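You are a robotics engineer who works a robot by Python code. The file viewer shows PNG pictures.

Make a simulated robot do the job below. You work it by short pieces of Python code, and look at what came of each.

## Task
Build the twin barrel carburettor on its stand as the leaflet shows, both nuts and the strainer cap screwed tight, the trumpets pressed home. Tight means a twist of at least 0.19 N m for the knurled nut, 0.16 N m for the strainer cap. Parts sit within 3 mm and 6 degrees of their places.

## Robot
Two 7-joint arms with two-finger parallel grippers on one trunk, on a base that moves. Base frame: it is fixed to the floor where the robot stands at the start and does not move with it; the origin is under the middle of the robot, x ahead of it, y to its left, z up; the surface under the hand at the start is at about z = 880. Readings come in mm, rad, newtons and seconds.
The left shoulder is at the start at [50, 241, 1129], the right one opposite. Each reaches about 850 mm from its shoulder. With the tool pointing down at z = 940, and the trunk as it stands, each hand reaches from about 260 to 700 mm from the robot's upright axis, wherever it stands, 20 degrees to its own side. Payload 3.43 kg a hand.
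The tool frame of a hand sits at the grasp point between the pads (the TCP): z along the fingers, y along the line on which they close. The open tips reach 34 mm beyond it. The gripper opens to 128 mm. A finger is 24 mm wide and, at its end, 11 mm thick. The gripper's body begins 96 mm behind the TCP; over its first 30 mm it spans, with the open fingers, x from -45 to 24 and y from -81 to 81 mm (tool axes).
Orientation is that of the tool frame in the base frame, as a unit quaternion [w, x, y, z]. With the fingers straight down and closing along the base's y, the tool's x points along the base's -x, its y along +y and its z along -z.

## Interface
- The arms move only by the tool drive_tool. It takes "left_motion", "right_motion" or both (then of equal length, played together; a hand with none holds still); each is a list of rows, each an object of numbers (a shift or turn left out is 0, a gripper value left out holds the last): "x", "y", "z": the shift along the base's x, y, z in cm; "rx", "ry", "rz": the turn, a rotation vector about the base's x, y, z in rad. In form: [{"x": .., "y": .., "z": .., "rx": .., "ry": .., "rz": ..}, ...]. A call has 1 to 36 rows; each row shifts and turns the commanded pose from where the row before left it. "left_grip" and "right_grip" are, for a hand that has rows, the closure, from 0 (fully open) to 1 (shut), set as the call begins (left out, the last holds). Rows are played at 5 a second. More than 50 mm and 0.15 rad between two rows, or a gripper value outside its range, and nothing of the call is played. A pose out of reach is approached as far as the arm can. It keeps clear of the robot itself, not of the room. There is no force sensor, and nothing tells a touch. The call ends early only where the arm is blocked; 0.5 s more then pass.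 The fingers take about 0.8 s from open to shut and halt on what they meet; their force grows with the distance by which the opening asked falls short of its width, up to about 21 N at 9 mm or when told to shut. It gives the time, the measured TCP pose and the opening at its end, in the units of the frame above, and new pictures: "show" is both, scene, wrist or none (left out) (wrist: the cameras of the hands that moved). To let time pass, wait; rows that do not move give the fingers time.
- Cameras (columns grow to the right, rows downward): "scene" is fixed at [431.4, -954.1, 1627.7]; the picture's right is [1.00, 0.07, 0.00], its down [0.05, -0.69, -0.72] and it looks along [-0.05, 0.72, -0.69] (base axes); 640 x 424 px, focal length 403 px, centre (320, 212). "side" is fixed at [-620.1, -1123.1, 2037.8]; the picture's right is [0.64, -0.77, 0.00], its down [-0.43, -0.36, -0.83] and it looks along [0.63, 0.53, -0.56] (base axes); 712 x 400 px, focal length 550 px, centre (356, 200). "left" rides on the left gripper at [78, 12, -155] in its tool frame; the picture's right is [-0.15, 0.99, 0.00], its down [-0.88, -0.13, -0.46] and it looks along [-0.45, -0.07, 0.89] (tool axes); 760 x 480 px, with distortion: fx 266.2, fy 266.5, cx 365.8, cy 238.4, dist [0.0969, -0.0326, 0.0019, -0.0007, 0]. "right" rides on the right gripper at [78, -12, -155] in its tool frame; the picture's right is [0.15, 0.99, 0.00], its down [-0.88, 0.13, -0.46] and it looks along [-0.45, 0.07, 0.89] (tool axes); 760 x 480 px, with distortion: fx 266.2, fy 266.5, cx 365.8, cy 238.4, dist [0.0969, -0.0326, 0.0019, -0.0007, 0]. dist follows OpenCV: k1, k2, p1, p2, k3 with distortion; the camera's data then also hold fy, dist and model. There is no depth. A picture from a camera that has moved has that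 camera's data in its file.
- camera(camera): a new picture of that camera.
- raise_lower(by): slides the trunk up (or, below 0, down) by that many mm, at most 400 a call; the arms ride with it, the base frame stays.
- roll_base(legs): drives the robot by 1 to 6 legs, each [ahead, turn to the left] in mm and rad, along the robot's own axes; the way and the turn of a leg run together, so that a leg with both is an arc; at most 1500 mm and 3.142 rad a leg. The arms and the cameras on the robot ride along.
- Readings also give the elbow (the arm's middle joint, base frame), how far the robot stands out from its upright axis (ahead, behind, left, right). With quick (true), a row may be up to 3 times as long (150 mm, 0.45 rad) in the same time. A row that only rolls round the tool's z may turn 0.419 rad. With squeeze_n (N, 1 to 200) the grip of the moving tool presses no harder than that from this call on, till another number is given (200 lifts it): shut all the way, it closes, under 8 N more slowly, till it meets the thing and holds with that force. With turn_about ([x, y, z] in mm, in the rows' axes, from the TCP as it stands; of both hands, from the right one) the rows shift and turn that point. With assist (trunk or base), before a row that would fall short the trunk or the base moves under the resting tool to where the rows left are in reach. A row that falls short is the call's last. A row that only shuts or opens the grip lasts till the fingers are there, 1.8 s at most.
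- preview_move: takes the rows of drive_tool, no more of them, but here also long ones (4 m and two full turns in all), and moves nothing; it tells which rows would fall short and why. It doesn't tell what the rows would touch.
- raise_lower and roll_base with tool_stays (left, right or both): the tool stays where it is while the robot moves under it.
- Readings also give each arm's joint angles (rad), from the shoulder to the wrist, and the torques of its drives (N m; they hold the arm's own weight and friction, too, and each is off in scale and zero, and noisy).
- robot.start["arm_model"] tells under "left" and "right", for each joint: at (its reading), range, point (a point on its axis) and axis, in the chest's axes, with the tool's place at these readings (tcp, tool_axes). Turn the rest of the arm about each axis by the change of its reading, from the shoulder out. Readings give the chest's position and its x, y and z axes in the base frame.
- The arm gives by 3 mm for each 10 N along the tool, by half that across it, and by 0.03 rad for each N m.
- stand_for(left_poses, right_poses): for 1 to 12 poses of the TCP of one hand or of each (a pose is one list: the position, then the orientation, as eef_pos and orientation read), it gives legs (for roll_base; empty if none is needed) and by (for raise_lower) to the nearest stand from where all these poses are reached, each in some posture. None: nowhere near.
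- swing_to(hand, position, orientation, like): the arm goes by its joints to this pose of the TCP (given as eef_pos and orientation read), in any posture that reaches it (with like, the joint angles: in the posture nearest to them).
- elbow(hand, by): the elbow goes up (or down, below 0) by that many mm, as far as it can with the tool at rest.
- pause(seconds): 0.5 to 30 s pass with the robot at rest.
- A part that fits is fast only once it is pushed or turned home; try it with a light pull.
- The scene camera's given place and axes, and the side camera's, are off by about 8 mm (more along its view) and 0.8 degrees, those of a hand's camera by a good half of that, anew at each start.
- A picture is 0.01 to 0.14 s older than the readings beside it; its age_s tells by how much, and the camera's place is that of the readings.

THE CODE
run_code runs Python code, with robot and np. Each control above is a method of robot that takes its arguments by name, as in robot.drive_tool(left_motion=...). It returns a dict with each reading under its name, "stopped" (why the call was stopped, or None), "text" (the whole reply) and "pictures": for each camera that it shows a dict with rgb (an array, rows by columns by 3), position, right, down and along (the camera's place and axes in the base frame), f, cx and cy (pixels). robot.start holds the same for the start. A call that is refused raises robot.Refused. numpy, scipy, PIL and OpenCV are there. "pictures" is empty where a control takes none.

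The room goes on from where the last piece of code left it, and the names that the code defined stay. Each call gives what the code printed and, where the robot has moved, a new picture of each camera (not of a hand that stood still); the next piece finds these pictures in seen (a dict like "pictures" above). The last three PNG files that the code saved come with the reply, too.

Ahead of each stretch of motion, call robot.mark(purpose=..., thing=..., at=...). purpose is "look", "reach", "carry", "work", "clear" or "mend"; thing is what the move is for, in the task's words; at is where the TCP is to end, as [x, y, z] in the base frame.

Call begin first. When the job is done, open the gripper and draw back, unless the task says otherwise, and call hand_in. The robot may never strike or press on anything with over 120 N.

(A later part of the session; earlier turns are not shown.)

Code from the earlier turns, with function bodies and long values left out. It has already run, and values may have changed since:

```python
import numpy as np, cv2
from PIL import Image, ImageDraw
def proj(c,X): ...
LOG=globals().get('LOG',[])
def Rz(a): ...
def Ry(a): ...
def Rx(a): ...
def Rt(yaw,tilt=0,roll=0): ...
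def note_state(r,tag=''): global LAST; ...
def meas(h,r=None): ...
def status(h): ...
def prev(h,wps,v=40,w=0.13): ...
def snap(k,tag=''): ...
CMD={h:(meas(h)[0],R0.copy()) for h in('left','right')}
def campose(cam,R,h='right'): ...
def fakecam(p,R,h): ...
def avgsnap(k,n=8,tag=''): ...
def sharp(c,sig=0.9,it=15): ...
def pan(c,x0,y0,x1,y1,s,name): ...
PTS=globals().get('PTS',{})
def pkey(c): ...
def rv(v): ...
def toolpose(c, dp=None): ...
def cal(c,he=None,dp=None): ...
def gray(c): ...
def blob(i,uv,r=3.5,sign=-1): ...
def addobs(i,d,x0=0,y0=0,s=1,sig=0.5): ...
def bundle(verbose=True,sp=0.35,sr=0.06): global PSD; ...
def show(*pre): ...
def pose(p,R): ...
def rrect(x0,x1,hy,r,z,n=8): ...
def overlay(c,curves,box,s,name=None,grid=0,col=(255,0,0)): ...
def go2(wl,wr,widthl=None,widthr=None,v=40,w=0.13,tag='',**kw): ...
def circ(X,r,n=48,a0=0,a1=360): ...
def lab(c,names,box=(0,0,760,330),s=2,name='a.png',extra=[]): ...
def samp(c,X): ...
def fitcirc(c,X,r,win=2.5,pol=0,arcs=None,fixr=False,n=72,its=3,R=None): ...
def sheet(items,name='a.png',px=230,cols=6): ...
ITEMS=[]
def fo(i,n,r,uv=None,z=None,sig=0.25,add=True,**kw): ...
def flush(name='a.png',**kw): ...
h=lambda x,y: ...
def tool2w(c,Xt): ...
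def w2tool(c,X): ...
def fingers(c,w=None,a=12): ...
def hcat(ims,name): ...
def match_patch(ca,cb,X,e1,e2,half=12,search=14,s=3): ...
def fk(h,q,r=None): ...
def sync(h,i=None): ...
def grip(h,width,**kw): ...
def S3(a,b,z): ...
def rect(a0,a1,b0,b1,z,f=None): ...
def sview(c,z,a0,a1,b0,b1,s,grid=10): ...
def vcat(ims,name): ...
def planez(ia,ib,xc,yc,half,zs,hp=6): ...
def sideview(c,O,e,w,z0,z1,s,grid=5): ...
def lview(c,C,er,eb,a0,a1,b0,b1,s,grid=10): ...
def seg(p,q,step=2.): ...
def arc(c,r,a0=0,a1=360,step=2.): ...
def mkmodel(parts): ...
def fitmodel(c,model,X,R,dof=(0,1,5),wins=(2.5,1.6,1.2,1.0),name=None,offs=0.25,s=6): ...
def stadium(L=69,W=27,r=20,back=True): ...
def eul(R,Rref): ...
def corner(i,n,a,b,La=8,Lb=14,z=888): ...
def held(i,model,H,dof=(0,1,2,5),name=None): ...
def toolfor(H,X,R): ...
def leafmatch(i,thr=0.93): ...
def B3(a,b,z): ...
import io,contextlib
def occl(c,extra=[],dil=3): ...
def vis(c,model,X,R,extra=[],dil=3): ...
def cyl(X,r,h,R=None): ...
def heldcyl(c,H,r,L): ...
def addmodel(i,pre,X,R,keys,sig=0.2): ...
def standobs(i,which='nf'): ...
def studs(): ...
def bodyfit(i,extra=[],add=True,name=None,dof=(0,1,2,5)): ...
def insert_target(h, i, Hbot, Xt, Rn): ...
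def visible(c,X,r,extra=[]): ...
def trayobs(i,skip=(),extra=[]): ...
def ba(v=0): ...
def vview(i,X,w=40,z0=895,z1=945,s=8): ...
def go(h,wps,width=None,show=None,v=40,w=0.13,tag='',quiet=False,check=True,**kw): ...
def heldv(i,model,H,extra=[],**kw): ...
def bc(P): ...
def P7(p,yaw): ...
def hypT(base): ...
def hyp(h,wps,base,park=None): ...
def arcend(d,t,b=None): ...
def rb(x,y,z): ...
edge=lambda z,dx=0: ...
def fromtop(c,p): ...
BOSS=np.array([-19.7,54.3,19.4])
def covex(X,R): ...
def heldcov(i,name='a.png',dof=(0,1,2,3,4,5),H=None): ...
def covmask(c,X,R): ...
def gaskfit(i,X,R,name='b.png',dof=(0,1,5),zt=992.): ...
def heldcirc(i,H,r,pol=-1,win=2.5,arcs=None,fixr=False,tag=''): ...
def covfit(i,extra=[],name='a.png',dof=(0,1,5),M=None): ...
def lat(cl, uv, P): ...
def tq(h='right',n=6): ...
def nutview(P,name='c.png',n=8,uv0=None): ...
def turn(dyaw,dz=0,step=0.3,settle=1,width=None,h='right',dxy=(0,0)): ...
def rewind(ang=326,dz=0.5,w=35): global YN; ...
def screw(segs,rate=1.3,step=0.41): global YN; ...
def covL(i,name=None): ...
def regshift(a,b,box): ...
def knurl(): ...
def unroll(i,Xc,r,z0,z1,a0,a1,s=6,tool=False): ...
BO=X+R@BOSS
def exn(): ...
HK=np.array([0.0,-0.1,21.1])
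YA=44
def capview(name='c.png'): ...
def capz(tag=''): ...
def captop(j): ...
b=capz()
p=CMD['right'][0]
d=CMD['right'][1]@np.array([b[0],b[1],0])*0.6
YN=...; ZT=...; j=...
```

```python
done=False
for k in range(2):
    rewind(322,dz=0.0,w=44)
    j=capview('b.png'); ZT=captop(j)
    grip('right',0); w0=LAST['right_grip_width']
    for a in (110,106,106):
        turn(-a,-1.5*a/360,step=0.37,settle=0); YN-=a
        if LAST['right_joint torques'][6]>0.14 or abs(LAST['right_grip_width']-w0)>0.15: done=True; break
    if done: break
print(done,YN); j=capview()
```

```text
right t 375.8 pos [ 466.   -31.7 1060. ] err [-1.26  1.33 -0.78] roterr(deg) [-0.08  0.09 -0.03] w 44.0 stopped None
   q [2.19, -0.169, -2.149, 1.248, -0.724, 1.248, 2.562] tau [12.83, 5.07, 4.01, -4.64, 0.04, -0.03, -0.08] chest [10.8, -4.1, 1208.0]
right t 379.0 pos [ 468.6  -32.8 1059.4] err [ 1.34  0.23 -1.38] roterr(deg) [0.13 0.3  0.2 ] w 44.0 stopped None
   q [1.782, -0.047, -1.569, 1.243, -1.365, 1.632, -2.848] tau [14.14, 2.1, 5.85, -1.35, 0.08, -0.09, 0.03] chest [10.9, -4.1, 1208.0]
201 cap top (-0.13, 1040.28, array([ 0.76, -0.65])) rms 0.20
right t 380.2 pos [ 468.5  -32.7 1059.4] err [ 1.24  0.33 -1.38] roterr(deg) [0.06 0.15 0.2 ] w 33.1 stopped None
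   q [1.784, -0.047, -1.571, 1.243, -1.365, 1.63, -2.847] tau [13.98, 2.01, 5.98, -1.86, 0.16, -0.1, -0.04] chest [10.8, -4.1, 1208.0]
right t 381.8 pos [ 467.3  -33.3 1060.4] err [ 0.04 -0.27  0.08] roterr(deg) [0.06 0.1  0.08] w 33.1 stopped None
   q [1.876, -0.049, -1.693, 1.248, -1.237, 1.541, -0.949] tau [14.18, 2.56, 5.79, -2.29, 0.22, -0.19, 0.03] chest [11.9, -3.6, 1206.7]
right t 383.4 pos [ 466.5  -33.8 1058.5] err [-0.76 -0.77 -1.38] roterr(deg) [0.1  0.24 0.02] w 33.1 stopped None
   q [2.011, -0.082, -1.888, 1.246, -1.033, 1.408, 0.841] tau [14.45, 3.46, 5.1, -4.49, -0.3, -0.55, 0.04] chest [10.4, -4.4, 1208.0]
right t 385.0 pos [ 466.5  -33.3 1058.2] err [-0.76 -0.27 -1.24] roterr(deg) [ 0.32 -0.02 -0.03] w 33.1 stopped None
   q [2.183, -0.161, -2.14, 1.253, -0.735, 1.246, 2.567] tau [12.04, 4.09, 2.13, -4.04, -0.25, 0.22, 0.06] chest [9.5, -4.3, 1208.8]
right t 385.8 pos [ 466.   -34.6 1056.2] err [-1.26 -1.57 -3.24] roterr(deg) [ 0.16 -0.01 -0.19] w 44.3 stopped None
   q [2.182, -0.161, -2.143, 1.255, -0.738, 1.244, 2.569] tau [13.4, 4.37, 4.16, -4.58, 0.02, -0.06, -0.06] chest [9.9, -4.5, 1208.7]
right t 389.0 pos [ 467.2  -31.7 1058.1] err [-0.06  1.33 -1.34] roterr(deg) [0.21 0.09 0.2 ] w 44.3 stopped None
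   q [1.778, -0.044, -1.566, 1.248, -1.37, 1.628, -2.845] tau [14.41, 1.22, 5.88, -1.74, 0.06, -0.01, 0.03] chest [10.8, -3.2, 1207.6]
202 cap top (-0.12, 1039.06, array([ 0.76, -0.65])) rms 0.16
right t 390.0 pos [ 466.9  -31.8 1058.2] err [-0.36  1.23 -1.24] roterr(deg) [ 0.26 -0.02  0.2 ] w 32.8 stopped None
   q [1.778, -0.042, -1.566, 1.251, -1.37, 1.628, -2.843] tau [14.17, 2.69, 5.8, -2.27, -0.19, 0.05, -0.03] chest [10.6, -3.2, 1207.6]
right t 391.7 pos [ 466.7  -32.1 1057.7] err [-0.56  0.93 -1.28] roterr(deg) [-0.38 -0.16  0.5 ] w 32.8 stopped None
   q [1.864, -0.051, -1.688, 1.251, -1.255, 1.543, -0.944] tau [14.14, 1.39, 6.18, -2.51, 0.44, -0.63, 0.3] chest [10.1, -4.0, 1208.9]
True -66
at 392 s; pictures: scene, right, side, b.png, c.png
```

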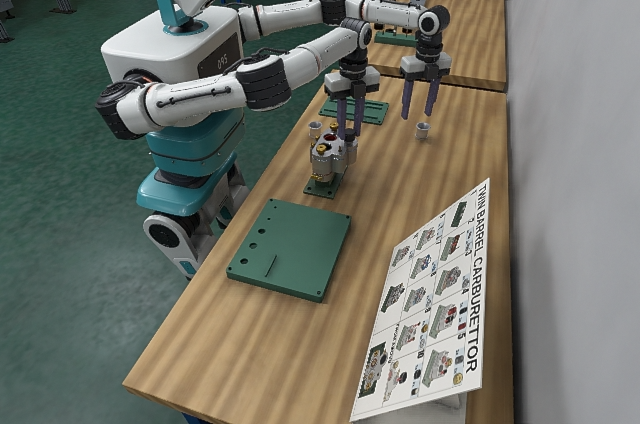

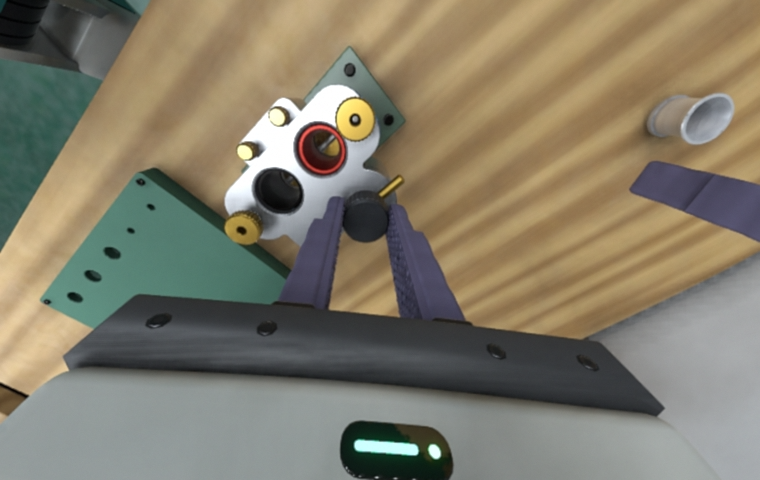

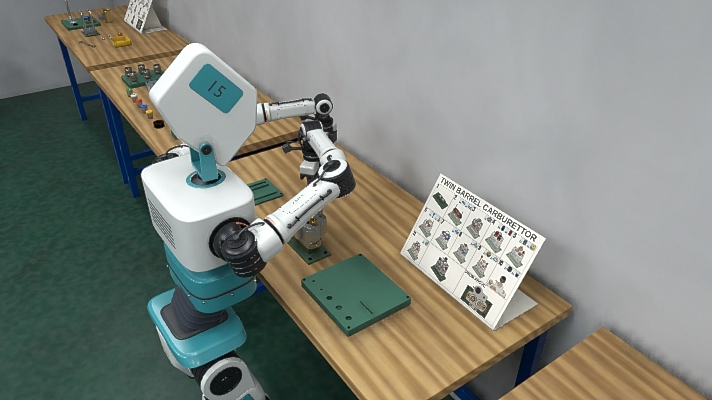

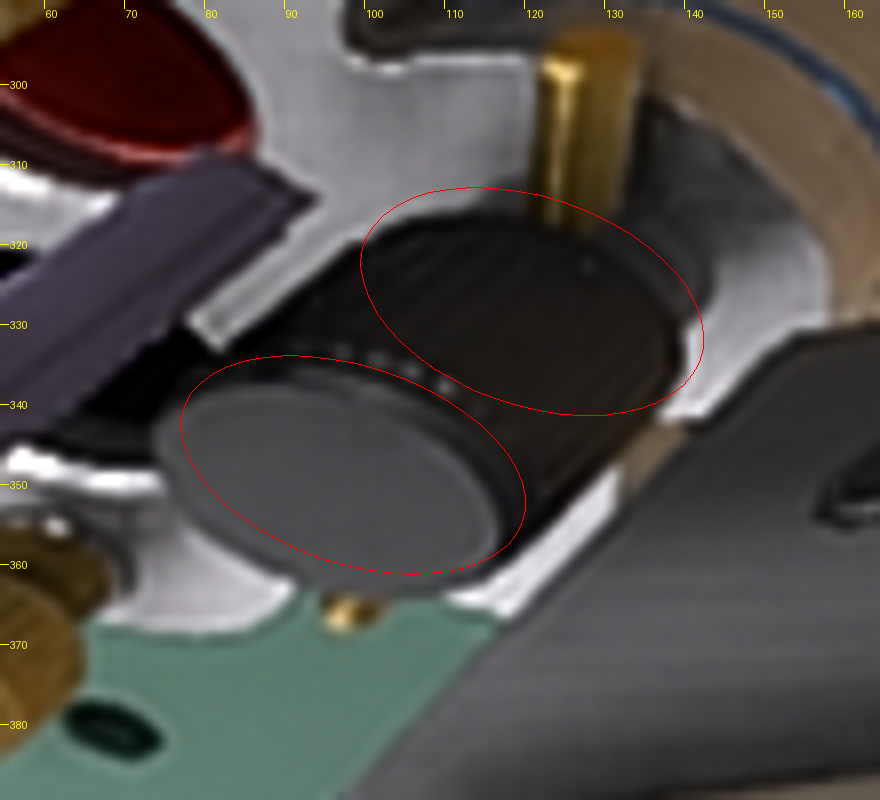

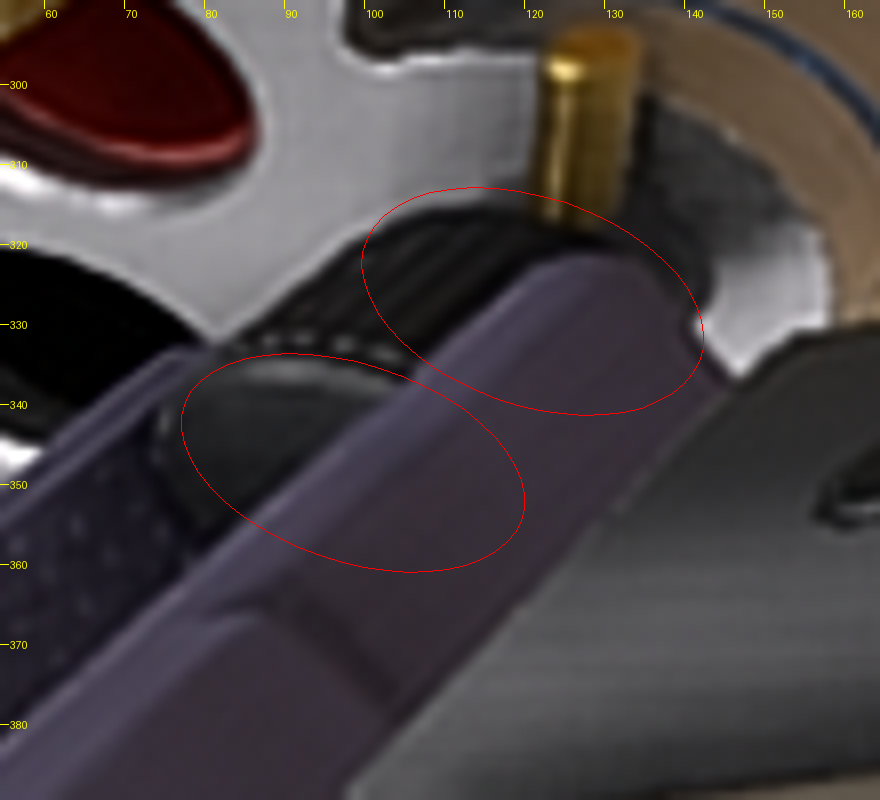

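```python
j0=len(LOG)-1
turn(-19,0,step=0.2,settle=0); YN-=19; print('T7',LAST['right_joint torques'][6])
eL=avgsnap('left',10); j=eL['id']
hcat([overlay(sharp(LOG[k]),[],(75,310,125,345),16,None,5) for k in(j0,j)],'a.png')
```

```text
right t 392.4 pos [ 466.5  -32.3 1057.5] err [-0.76  0.73 -1.48] roterr(deg) [-0.01  0.16  0.91] w 33.3 stopped None
   q [1.895, -0.056, -1.728, 1.246, -1.206, 1.515, -0.635] tau [14.53, 2.42, 5.6, -3.62, -0.01, -0.4, 0.41] chest [9.3, -4.1, 1207.4]
T7 0.41
at 392 s; pictures: scene, right, side, a.png
```

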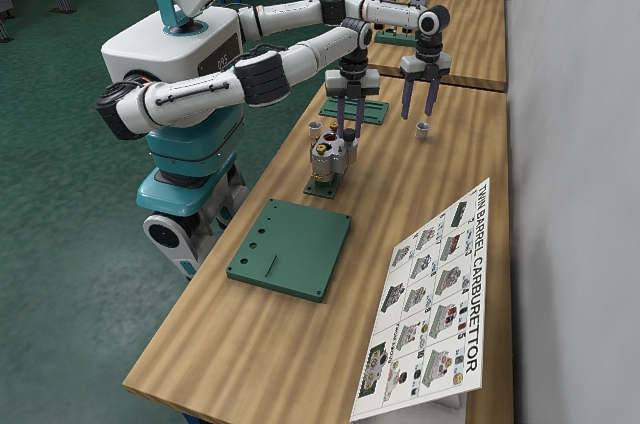

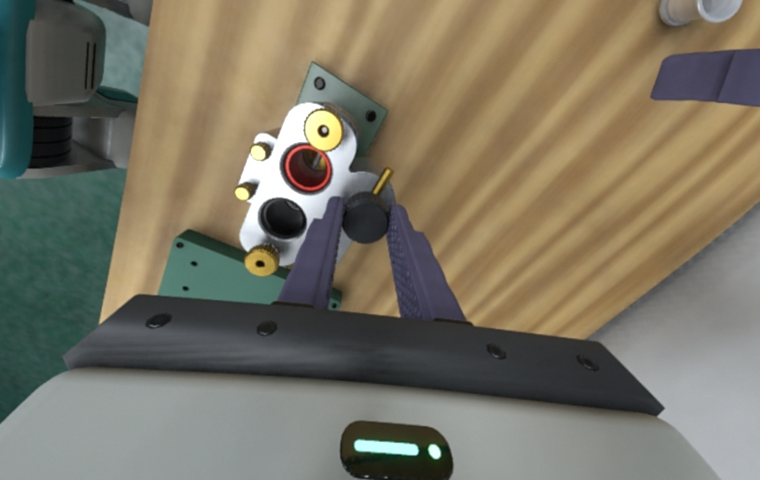

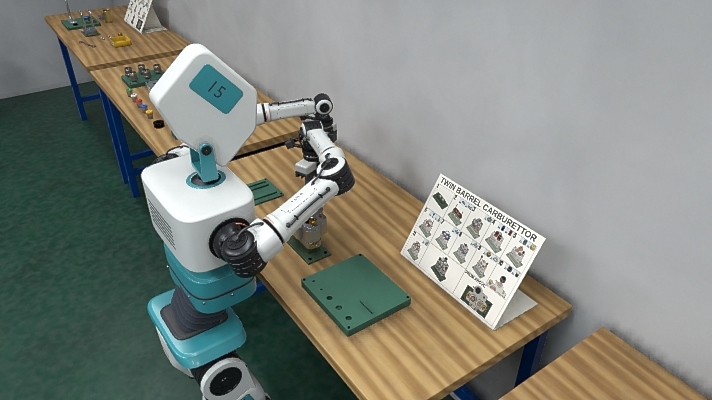

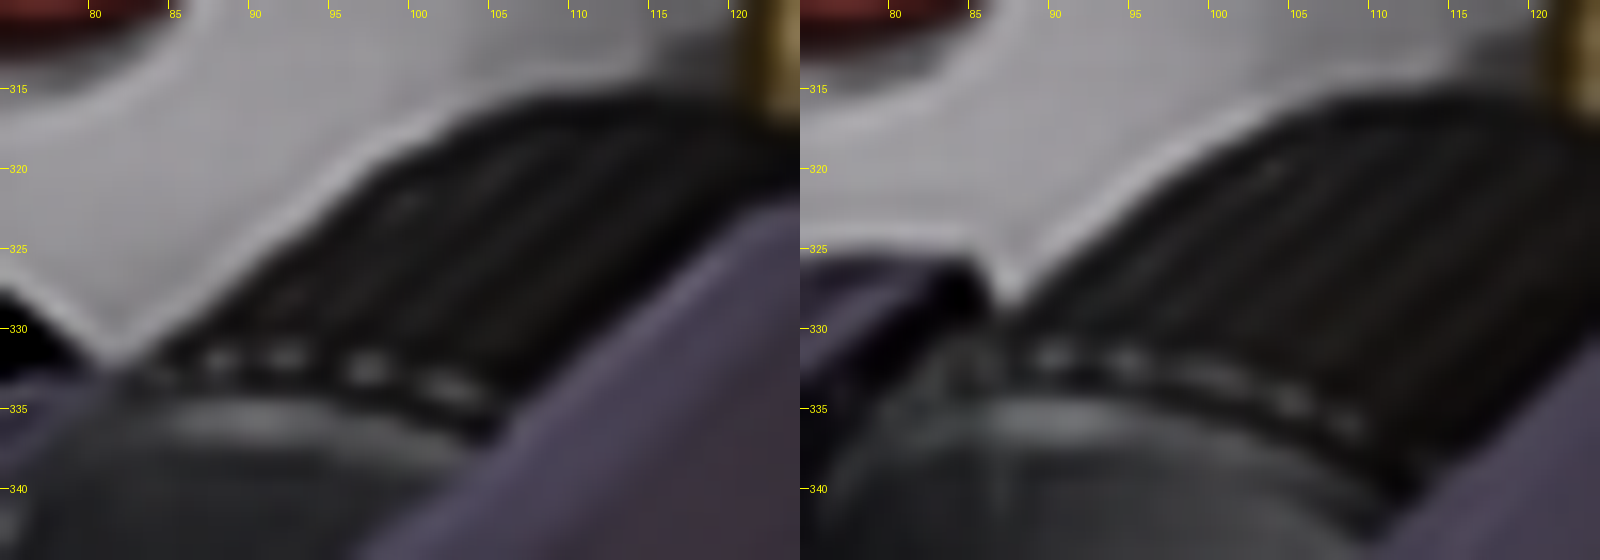

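```python
robot.mark(purpose='clear',thing='strainer cap',at=[340.,-262.,1010.])
grip('right',48)
p=CMD['right'][0]
go('right',[(p+[0,0,28],Rt(-80),28),([430,-130,1088],Rt(-60),38),([365,-230,1050],Rt(-36),38),([340,-262,1010],Rt(-25),25)],w=0.14)
e=avgsnap('right',12); i=e['id']; print(i); iR0=i
uv=proj(cal(i),B3(0,10,1010))[0]; print(uv); x0=min(int(uv[0])-110,540); overlay(sharp(e),[],(x0,int(uv[1])-100,x0+220,int(uv[1])+90),6,'a.png',10)
print(PTS['tr1'],PTS['tr2'])
L=[vview(k,PTS[n],w=64,z0=855,z1=950,s=7) for k,n in((94,'tr1'),(174,'tr1'),(196+7,'tr1') if False else (194,'tr1'),(127,'tr2'))]
hcat(L,'b.png')
```

```text
right t 393.1 pos [ 468.   -32.2 1057.5] err [ 0.74  0.83 -1.48] roterr(deg) [0.08 0.08 0.11] w 48.2 stopped None
   q [1.895, -0.058, -1.73, 1.243, -1.204, 1.515, -0.625] tau [14.2, 2.99, 5.76, -2.42, 0.14, -0.13, 0.01] chest [9.4, -3.9, 1207.4]
right t 395.7 pos [ 340.1 -262.6 1007.4] err [ 0.1 -0.6 -2.6] roterr(deg) [0.3  0.29 0.04] w 48.2 stopped None
   q [1.799, 0.829, -1.712, 2.098, -1.419, 1.515, -1.681] tau [11.08, -1.13, 5.88, -1.76, 0.2, 0.04, 0.02] chest [9.4, -3.8, 1209.2]
205
[741.16 250.6 ]
[361.53 176.38 922.87] [712.69 188.69 922.89]
at 396 s; pictures: scene, right, side, a.png, b.png
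```

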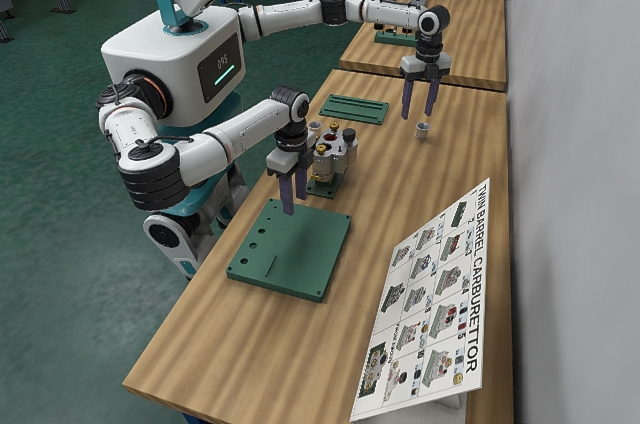

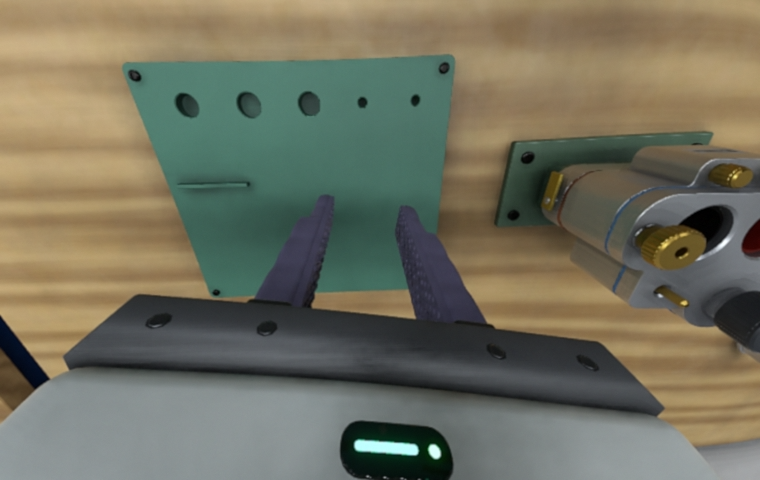

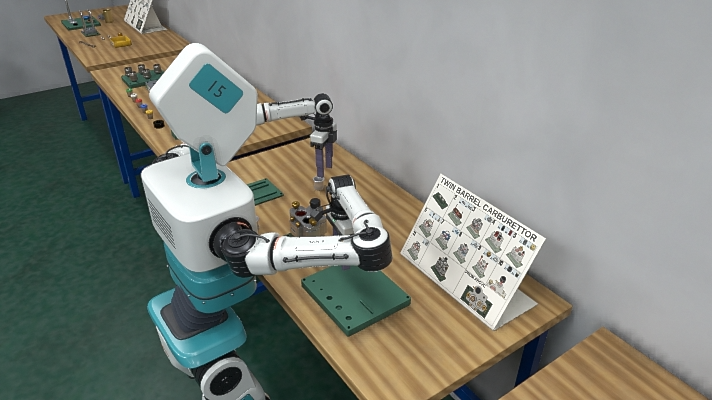

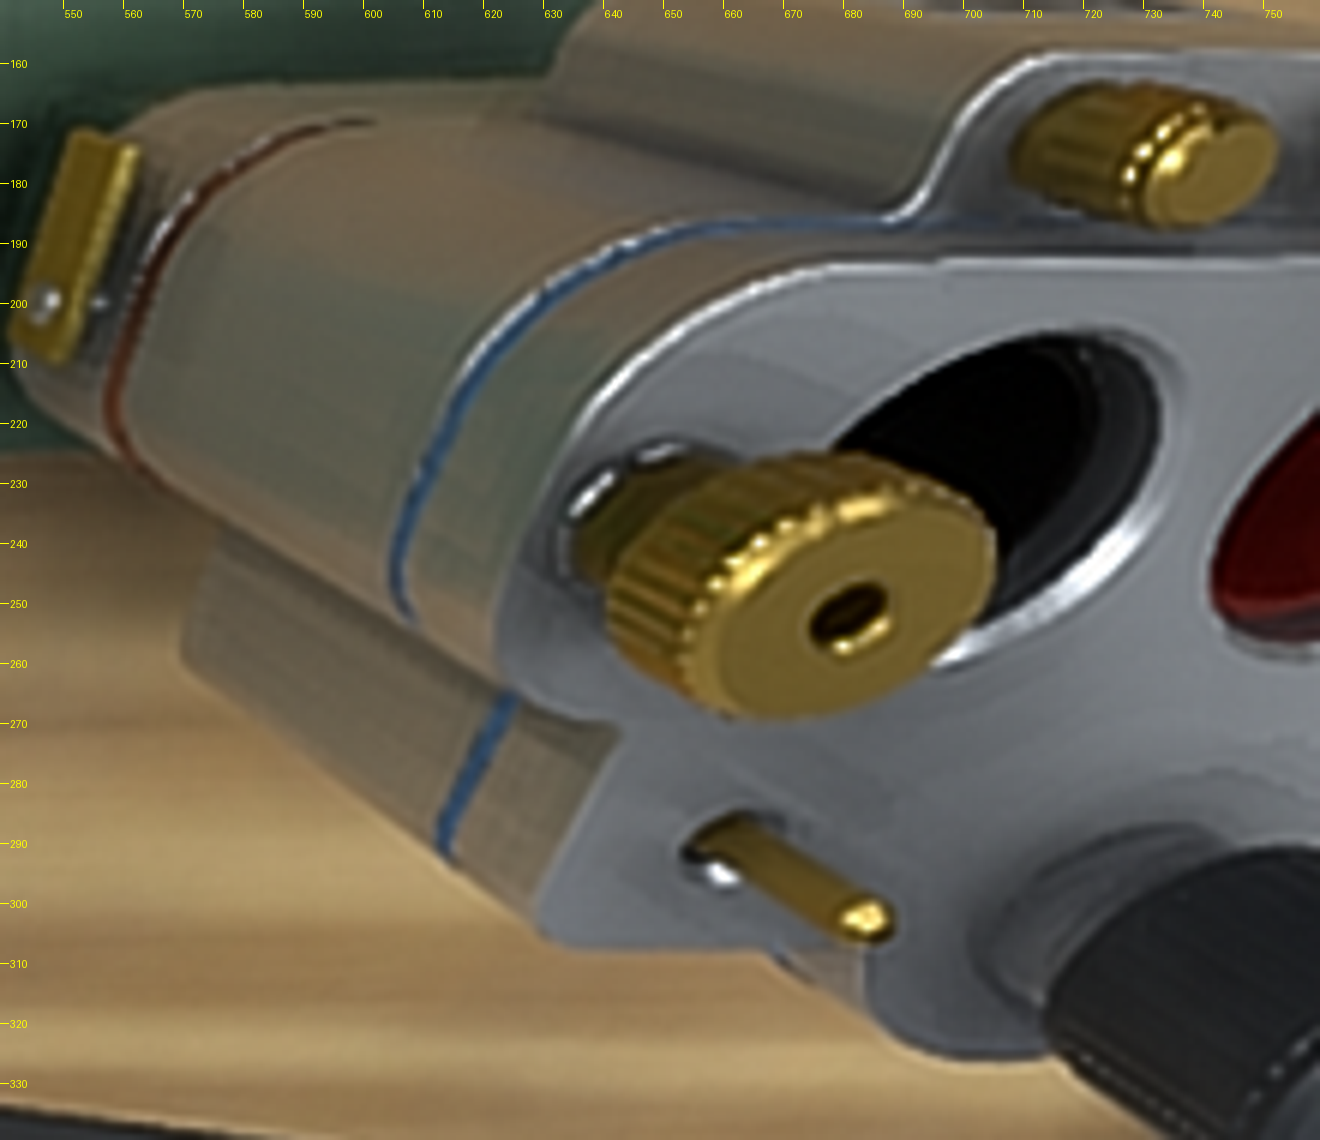

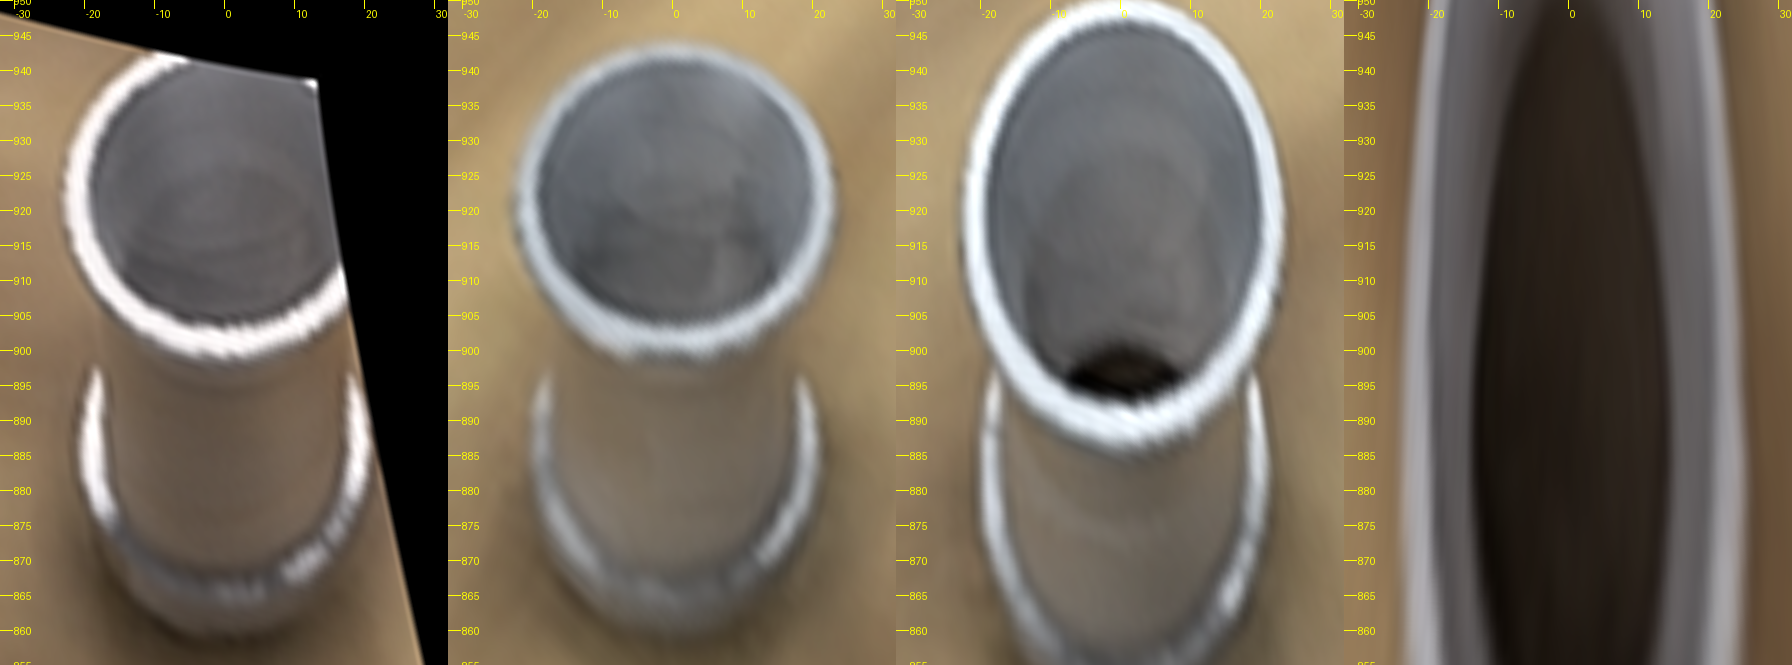

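```python
import inspect
cL=avgsnap('left',4); cR=avgsnap('right',4); cS=avgsnap('scene',4)
print(cL['id'],cR['id'],cS['id'])
Image.fromarray(np.clip(np.asarray(cL['rgb']),0,255).astype(np.uint8)).resize((1520,960),Image.BICUBIC).save('a.png')
Image.fromarray(np.clip(np.asarray(cR['rgb']),0,255).astype(np.uint8)).resize((1520,960),Image.BICUBIC).save('b.png')
Image.fromarray(np.clip(np.asarray(cS['rgb']),0,255).astype(np.uint8)).resize((1280,848),Image.BICUBIC).save('c.png')
status('left'); status('right')
```

```text
206 207 208
left t 395.7 pos [ 665.1  108.5 1041.3] err [ 0.3 -0.4  0.9] roterr(deg) [-0.16 -0.03  0.  ] w 63.5 stopped None
   q [1.733, 0.471, -1.674, 0.894, 1.707, -1.642, -0.604] tau [18.62, -1.66, 5.0, -1.37, -0.17, 0.01, -0.04] chest [9.4, -3.8, 1209.2]
right t 395.7 pos [ 340.1 -262.6 1007.4] err [ 0.1 -0.6 -2.6] roterr(deg) [0.3  0.29 0.04] w 48.2 stopped None
   q [1.799, 0.829, -1.712, 2.098, -1.419, 1.515, -1.681] tau [11.08, -1.13, 5.88, -1.76, 0.2, 0.04, 0.02] chest [9.4, -3.8, 1209.2]
at 396 s; pictures: a.png, b.png, c.png
```

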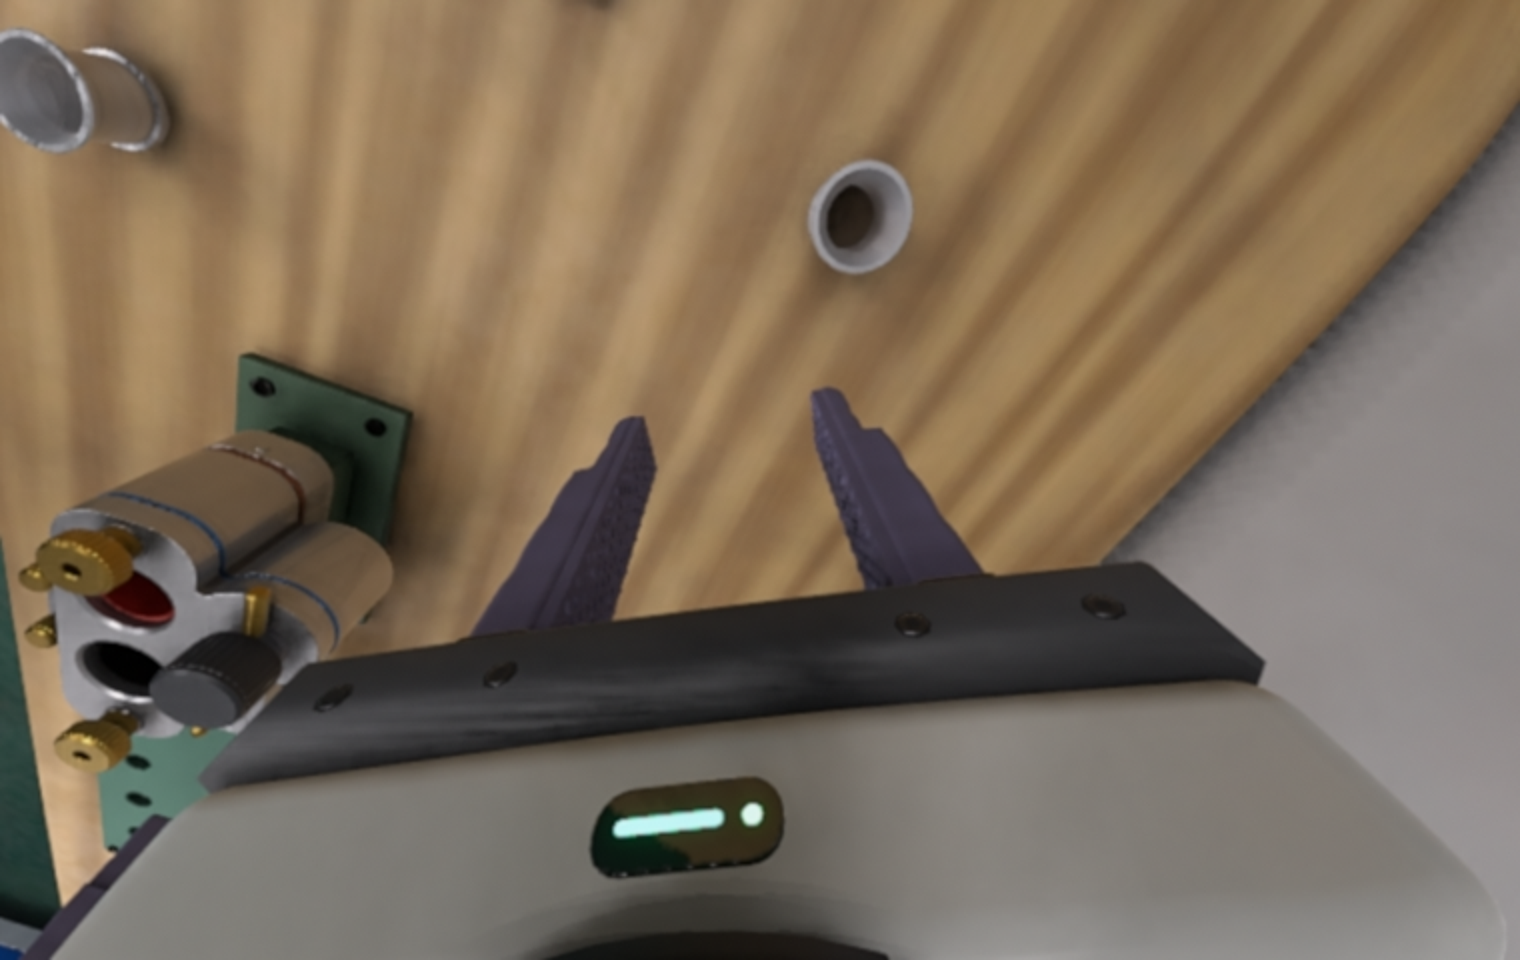

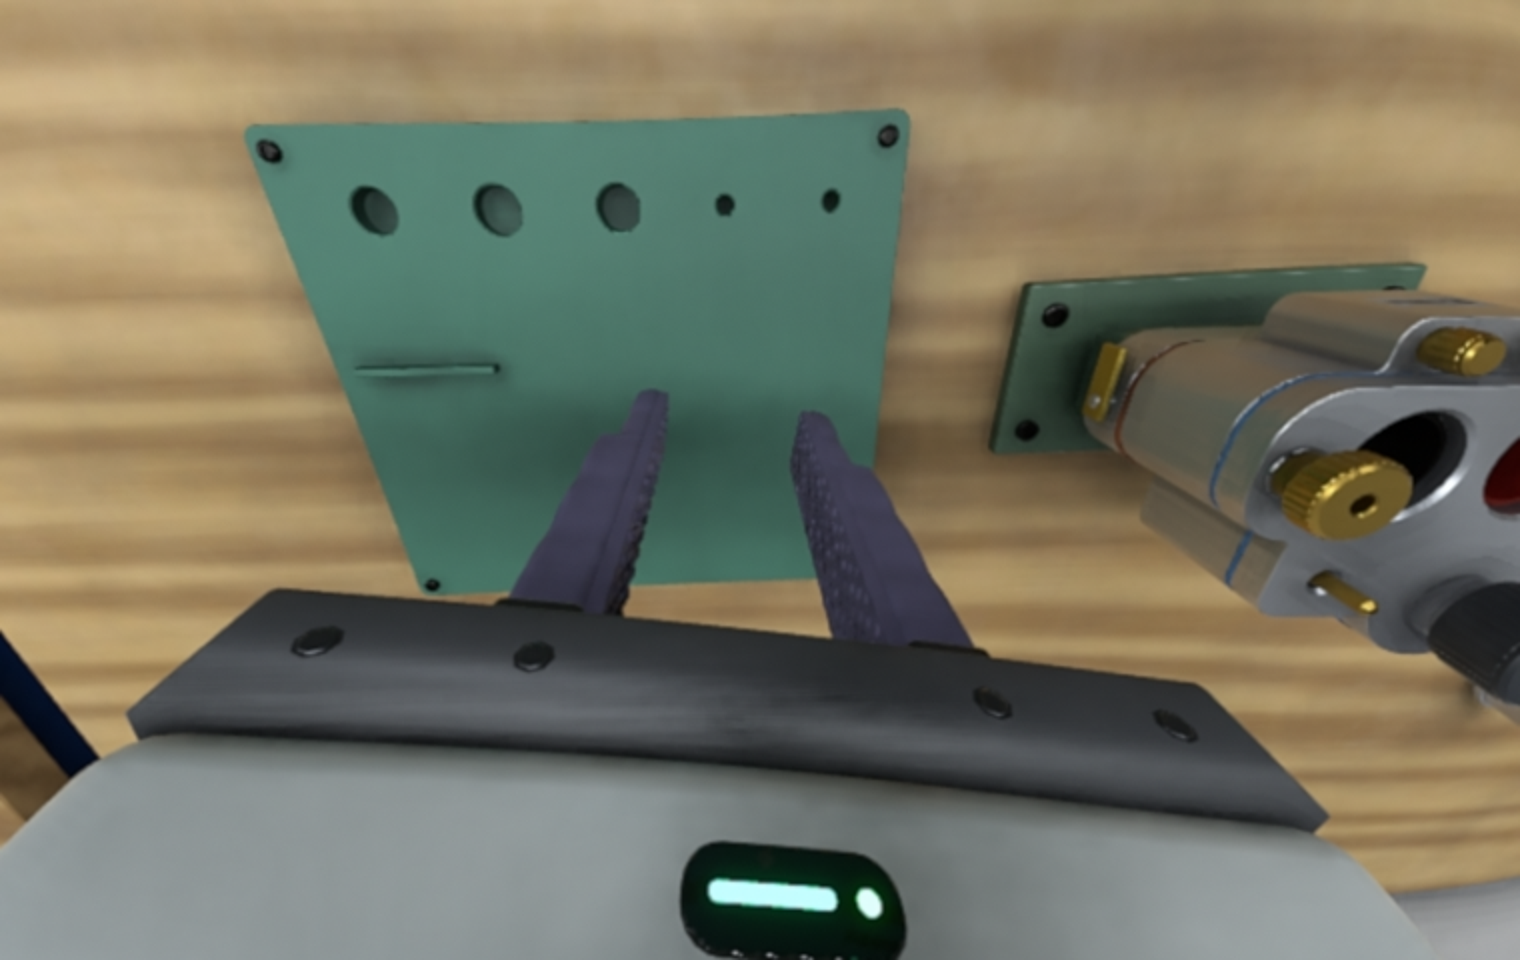

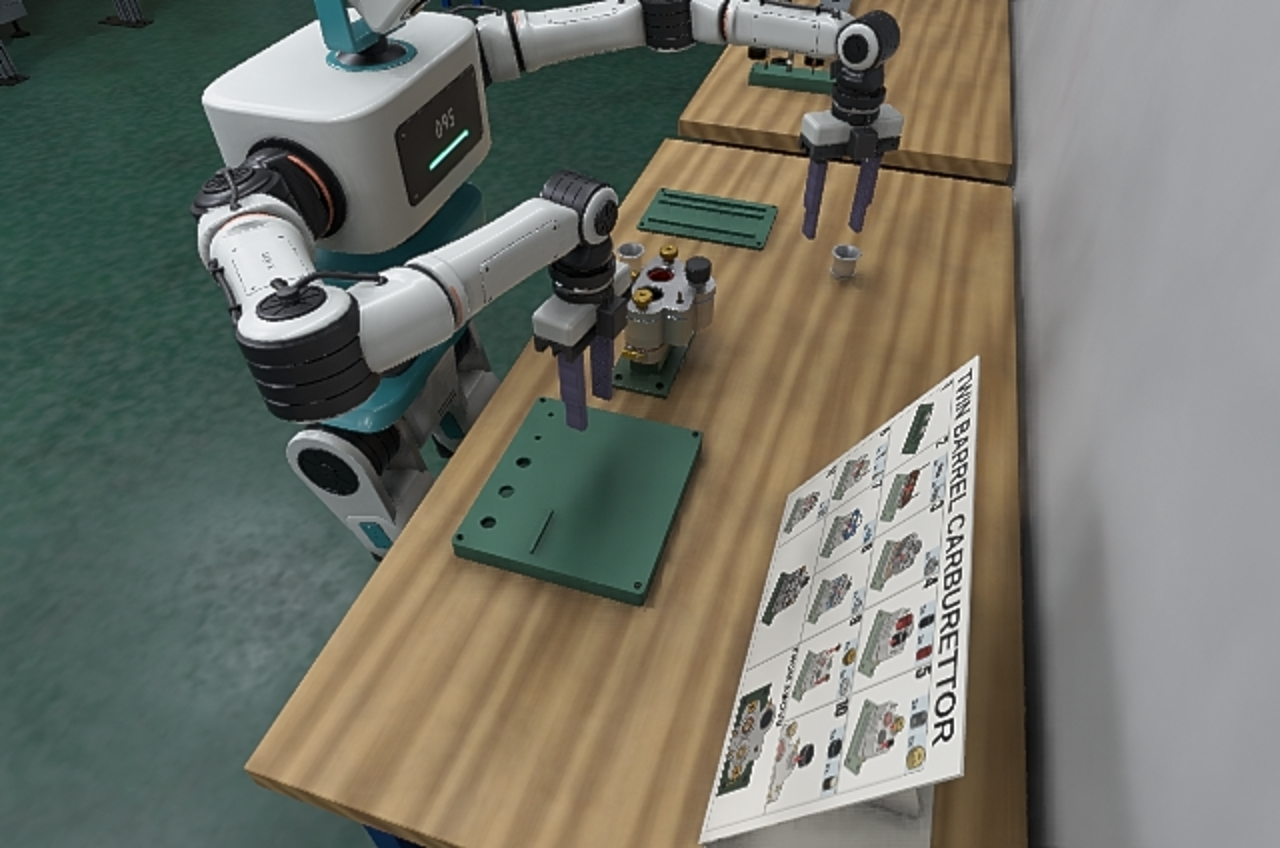

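```python
import os
print(sorted(os.listdir('/workdir')))
c=cal(206)
for nm,P in (('tr2',(712.7,188.7,922.9)),('tr1',(361.5,176.4,922.9))):
    X_,r2,rms,E=fitcirc(c,P,22.7,win=3,pol=0)
    ITEMS.append((c,X_,r2,E,nm)); print(nm,X_,r2,rms)
flush('a.png')
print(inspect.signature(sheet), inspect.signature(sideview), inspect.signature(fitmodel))
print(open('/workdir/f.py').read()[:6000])
```

```text
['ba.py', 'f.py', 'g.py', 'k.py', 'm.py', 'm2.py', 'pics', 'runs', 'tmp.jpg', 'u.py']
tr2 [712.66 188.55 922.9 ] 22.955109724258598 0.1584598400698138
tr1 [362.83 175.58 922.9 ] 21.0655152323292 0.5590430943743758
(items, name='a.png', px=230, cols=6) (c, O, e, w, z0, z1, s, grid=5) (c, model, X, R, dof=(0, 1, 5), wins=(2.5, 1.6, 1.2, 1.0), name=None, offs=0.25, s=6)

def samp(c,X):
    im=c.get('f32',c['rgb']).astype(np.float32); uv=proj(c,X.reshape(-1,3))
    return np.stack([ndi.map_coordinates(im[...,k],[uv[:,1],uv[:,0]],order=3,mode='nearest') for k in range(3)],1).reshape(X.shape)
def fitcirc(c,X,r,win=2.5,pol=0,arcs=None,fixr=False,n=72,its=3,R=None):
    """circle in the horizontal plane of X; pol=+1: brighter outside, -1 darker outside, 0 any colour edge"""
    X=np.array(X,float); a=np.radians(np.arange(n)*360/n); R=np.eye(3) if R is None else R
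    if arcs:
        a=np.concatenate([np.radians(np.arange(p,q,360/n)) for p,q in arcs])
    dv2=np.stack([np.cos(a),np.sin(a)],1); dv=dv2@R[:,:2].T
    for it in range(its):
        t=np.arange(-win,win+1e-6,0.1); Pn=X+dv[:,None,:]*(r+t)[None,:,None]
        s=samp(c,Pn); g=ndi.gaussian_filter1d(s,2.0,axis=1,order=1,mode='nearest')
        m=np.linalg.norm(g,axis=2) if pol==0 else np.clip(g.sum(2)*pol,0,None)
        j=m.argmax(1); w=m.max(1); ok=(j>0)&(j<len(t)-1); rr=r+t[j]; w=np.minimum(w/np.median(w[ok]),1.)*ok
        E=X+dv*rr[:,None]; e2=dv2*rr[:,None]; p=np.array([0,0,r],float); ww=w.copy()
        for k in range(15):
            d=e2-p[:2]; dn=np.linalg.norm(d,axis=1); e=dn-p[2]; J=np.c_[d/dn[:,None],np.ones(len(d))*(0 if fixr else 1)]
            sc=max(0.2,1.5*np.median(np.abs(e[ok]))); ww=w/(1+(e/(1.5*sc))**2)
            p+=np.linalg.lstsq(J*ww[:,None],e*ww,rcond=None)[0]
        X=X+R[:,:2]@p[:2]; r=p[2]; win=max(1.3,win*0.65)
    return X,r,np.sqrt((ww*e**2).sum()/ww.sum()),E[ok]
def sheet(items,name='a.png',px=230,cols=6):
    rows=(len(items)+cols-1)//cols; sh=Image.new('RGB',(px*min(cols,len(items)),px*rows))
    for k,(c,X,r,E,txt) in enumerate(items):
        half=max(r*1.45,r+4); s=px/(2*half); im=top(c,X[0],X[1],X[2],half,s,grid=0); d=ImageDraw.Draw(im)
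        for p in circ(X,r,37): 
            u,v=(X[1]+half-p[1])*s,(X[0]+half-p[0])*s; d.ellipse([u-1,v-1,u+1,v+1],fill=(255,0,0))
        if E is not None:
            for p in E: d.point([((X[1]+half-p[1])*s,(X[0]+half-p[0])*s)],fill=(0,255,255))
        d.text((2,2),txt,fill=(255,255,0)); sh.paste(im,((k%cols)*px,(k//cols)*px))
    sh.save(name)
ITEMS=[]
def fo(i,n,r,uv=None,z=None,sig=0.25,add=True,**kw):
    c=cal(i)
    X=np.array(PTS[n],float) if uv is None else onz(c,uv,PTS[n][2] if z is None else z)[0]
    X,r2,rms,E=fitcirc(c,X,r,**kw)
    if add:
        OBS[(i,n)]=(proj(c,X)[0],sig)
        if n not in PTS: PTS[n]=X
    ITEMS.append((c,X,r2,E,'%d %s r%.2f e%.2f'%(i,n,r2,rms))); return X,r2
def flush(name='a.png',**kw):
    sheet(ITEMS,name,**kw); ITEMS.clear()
at 396 s; pictures: a.png
```

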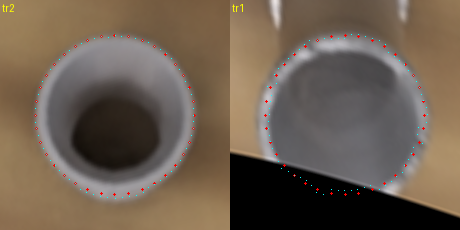

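```python
YT=-70
T2=np.array([712.7,188.6,922.9])
LB=B3(-24,0,1004); RB=B3(24,0,1004); print(LB,RB)
wp=[((700,168,1003),Rt(YT)),((T2[0],T2[1],972),Rt(YT)),((T2[0],T2[1],947),Rt(YT),14)]
r=prev('left',wp+[((T2[0],T2[1],990),Rt(YT)),((600,110,1110),Rt(YT)),((LB[0],LB[1],1125),Rt(YT)),((LB[0],LB[1],1062),Rt(YT))])
```

```text
[ 414.97  -14.5  1004.  ] [ 402.95  -60.97 1004.  ]
20 every row is in reach
at 396 s; pictures: scene, side
```

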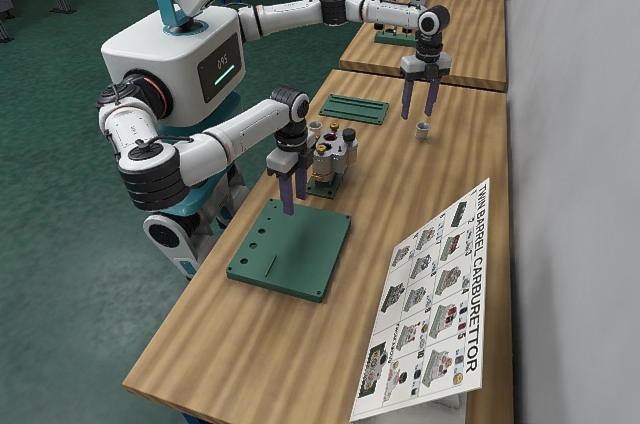

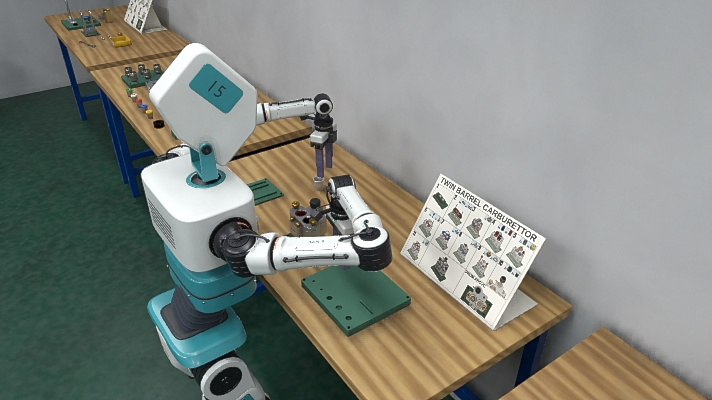

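```python
robot.mark(purpose='reach',thing='first trumpet',at=[float(T2[0]),float(T2[1]),947.])
go('left',wp+[((T2[0],T2[1],947),Rt(YT))])
c=avgsnap('left',4); i=c['id']; print(i, toolpose(c)[0])
X_,r2,rms,E=fitcirc(cal(i),T2,22.9,win=3,pol=0); ITEMS.append((cal(i),X_,r2,E,'tr2')); print(X_,r2,rms,'tool',w2tool(c,X_))
flush('a.png')
overlay(sharp(cal(i)),[circ(X_,22.9)],(260,100,500,320),4,'b.png',20)
```

```text
left t 397.2 pos [712.3 189.5 946.8] err [-0.4  0.9 -0.2] roterr(deg) [-0.23 -0.12 -0.37] w 63.5 stopped None
   q [1.546, 0.442, -1.644, 0.531, 1.635, -1.508, -0.908] tau [19.36, -0.03, 3.25, -0.63, -0.22, 0.1, -0.04] chest [9.4, -3.8, 1209.2]
209 [712.3 189.5 946.8]
[712.89 189.84 922.9 ] 22.90556402564118 0.15945346920288697 tool [[ 0.15  0.64 23.9 ]]
at 397 s; pictures: scene, left, side, a.png, b.png
```

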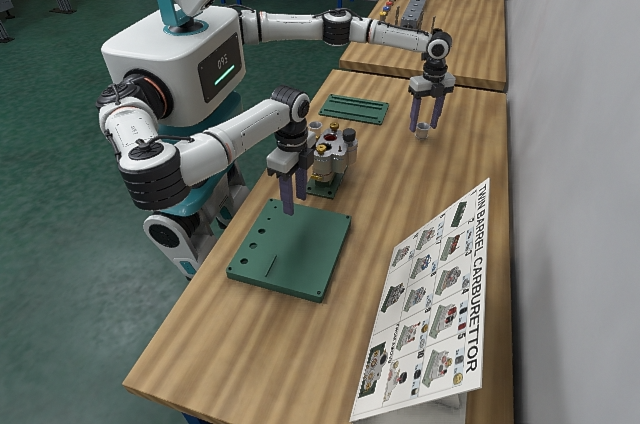

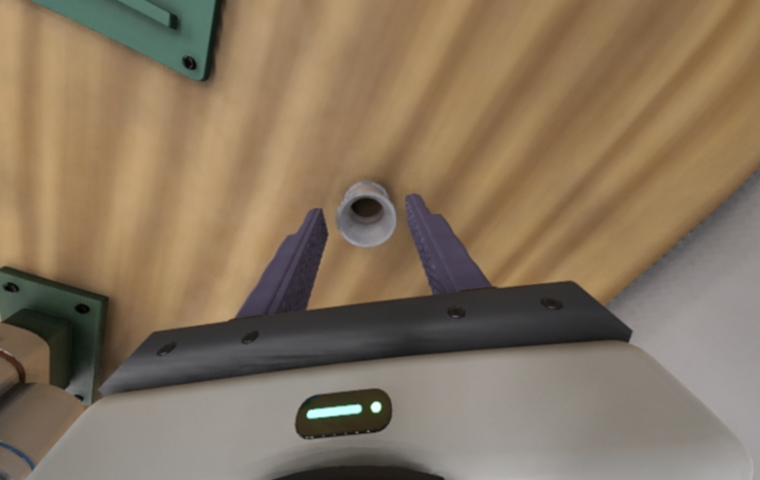

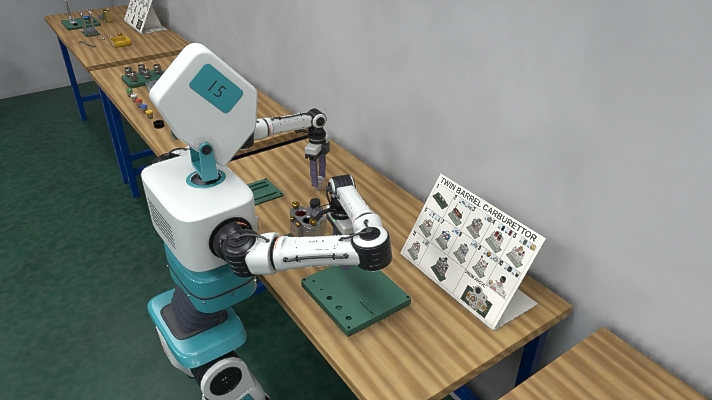

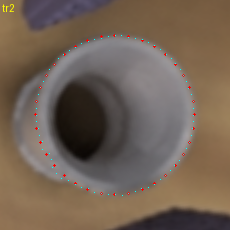

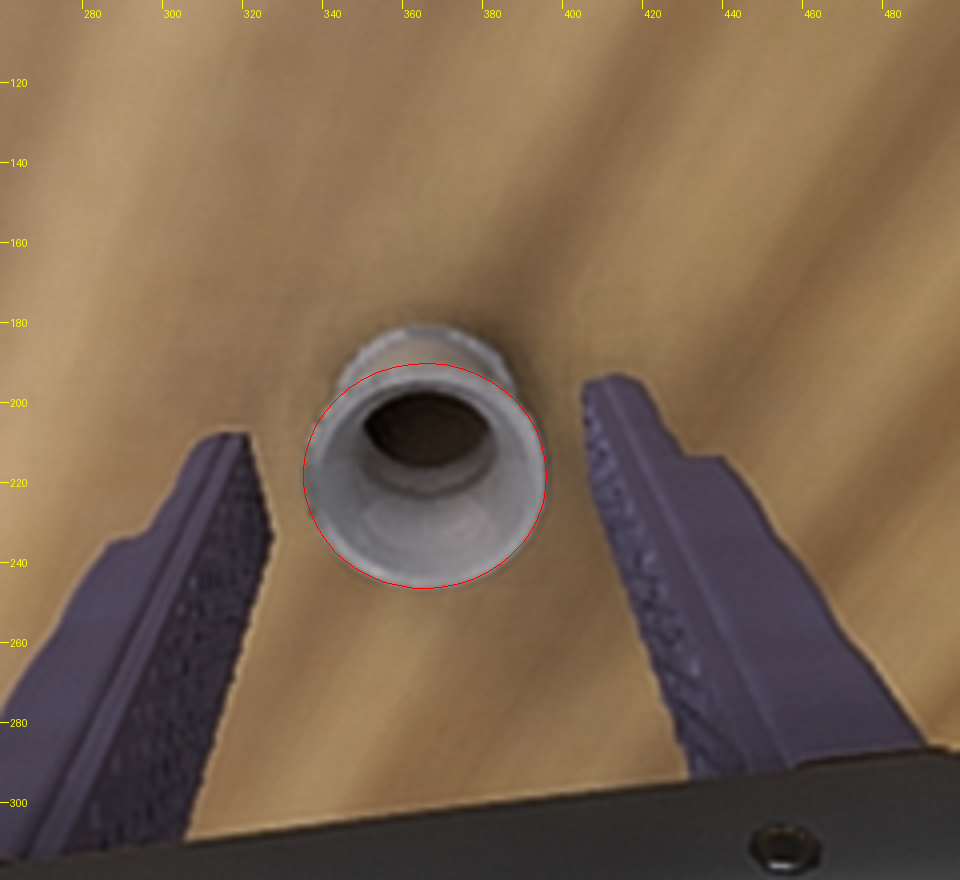

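```python
grip('left',0)
c=avgsnap('left',4); i=c['id']; print(i)
X_,HT=heldcirc(i,(0,0,23.9),22.9,pol=0,win=2,arcs=[(-55,55),(125,235)],tag='rim')
flush('a.png')
overlay(sharp(cal(i)),[circ(X_,22.9)],(300,150,440,270),7,'b.png',20)
```

```text
left t 398.4 pos [712.5 188.9 947.1] err [-0.2  0.3  0.1] roterr(deg) [-0.23 -0.12 -0.21] w 45.0 stopped None
   q [1.548, 0.443, -1.644, 0.532, 1.635, -1.508, -0.906] tau [18.93, -0.44, 3.18, -1.1, -0.12, 0.05, -0.09] chest [9.4, -3.7, 1209.2]
210
  held rim [ 0.4   0.11 23.9 ] r 22.75 rms 0.17 world [712.56 189.27 923.2 ] body [-296.82  235.79  923.2 ]
at 398 s; pictures: scene, left, side, a.png, b.png
```

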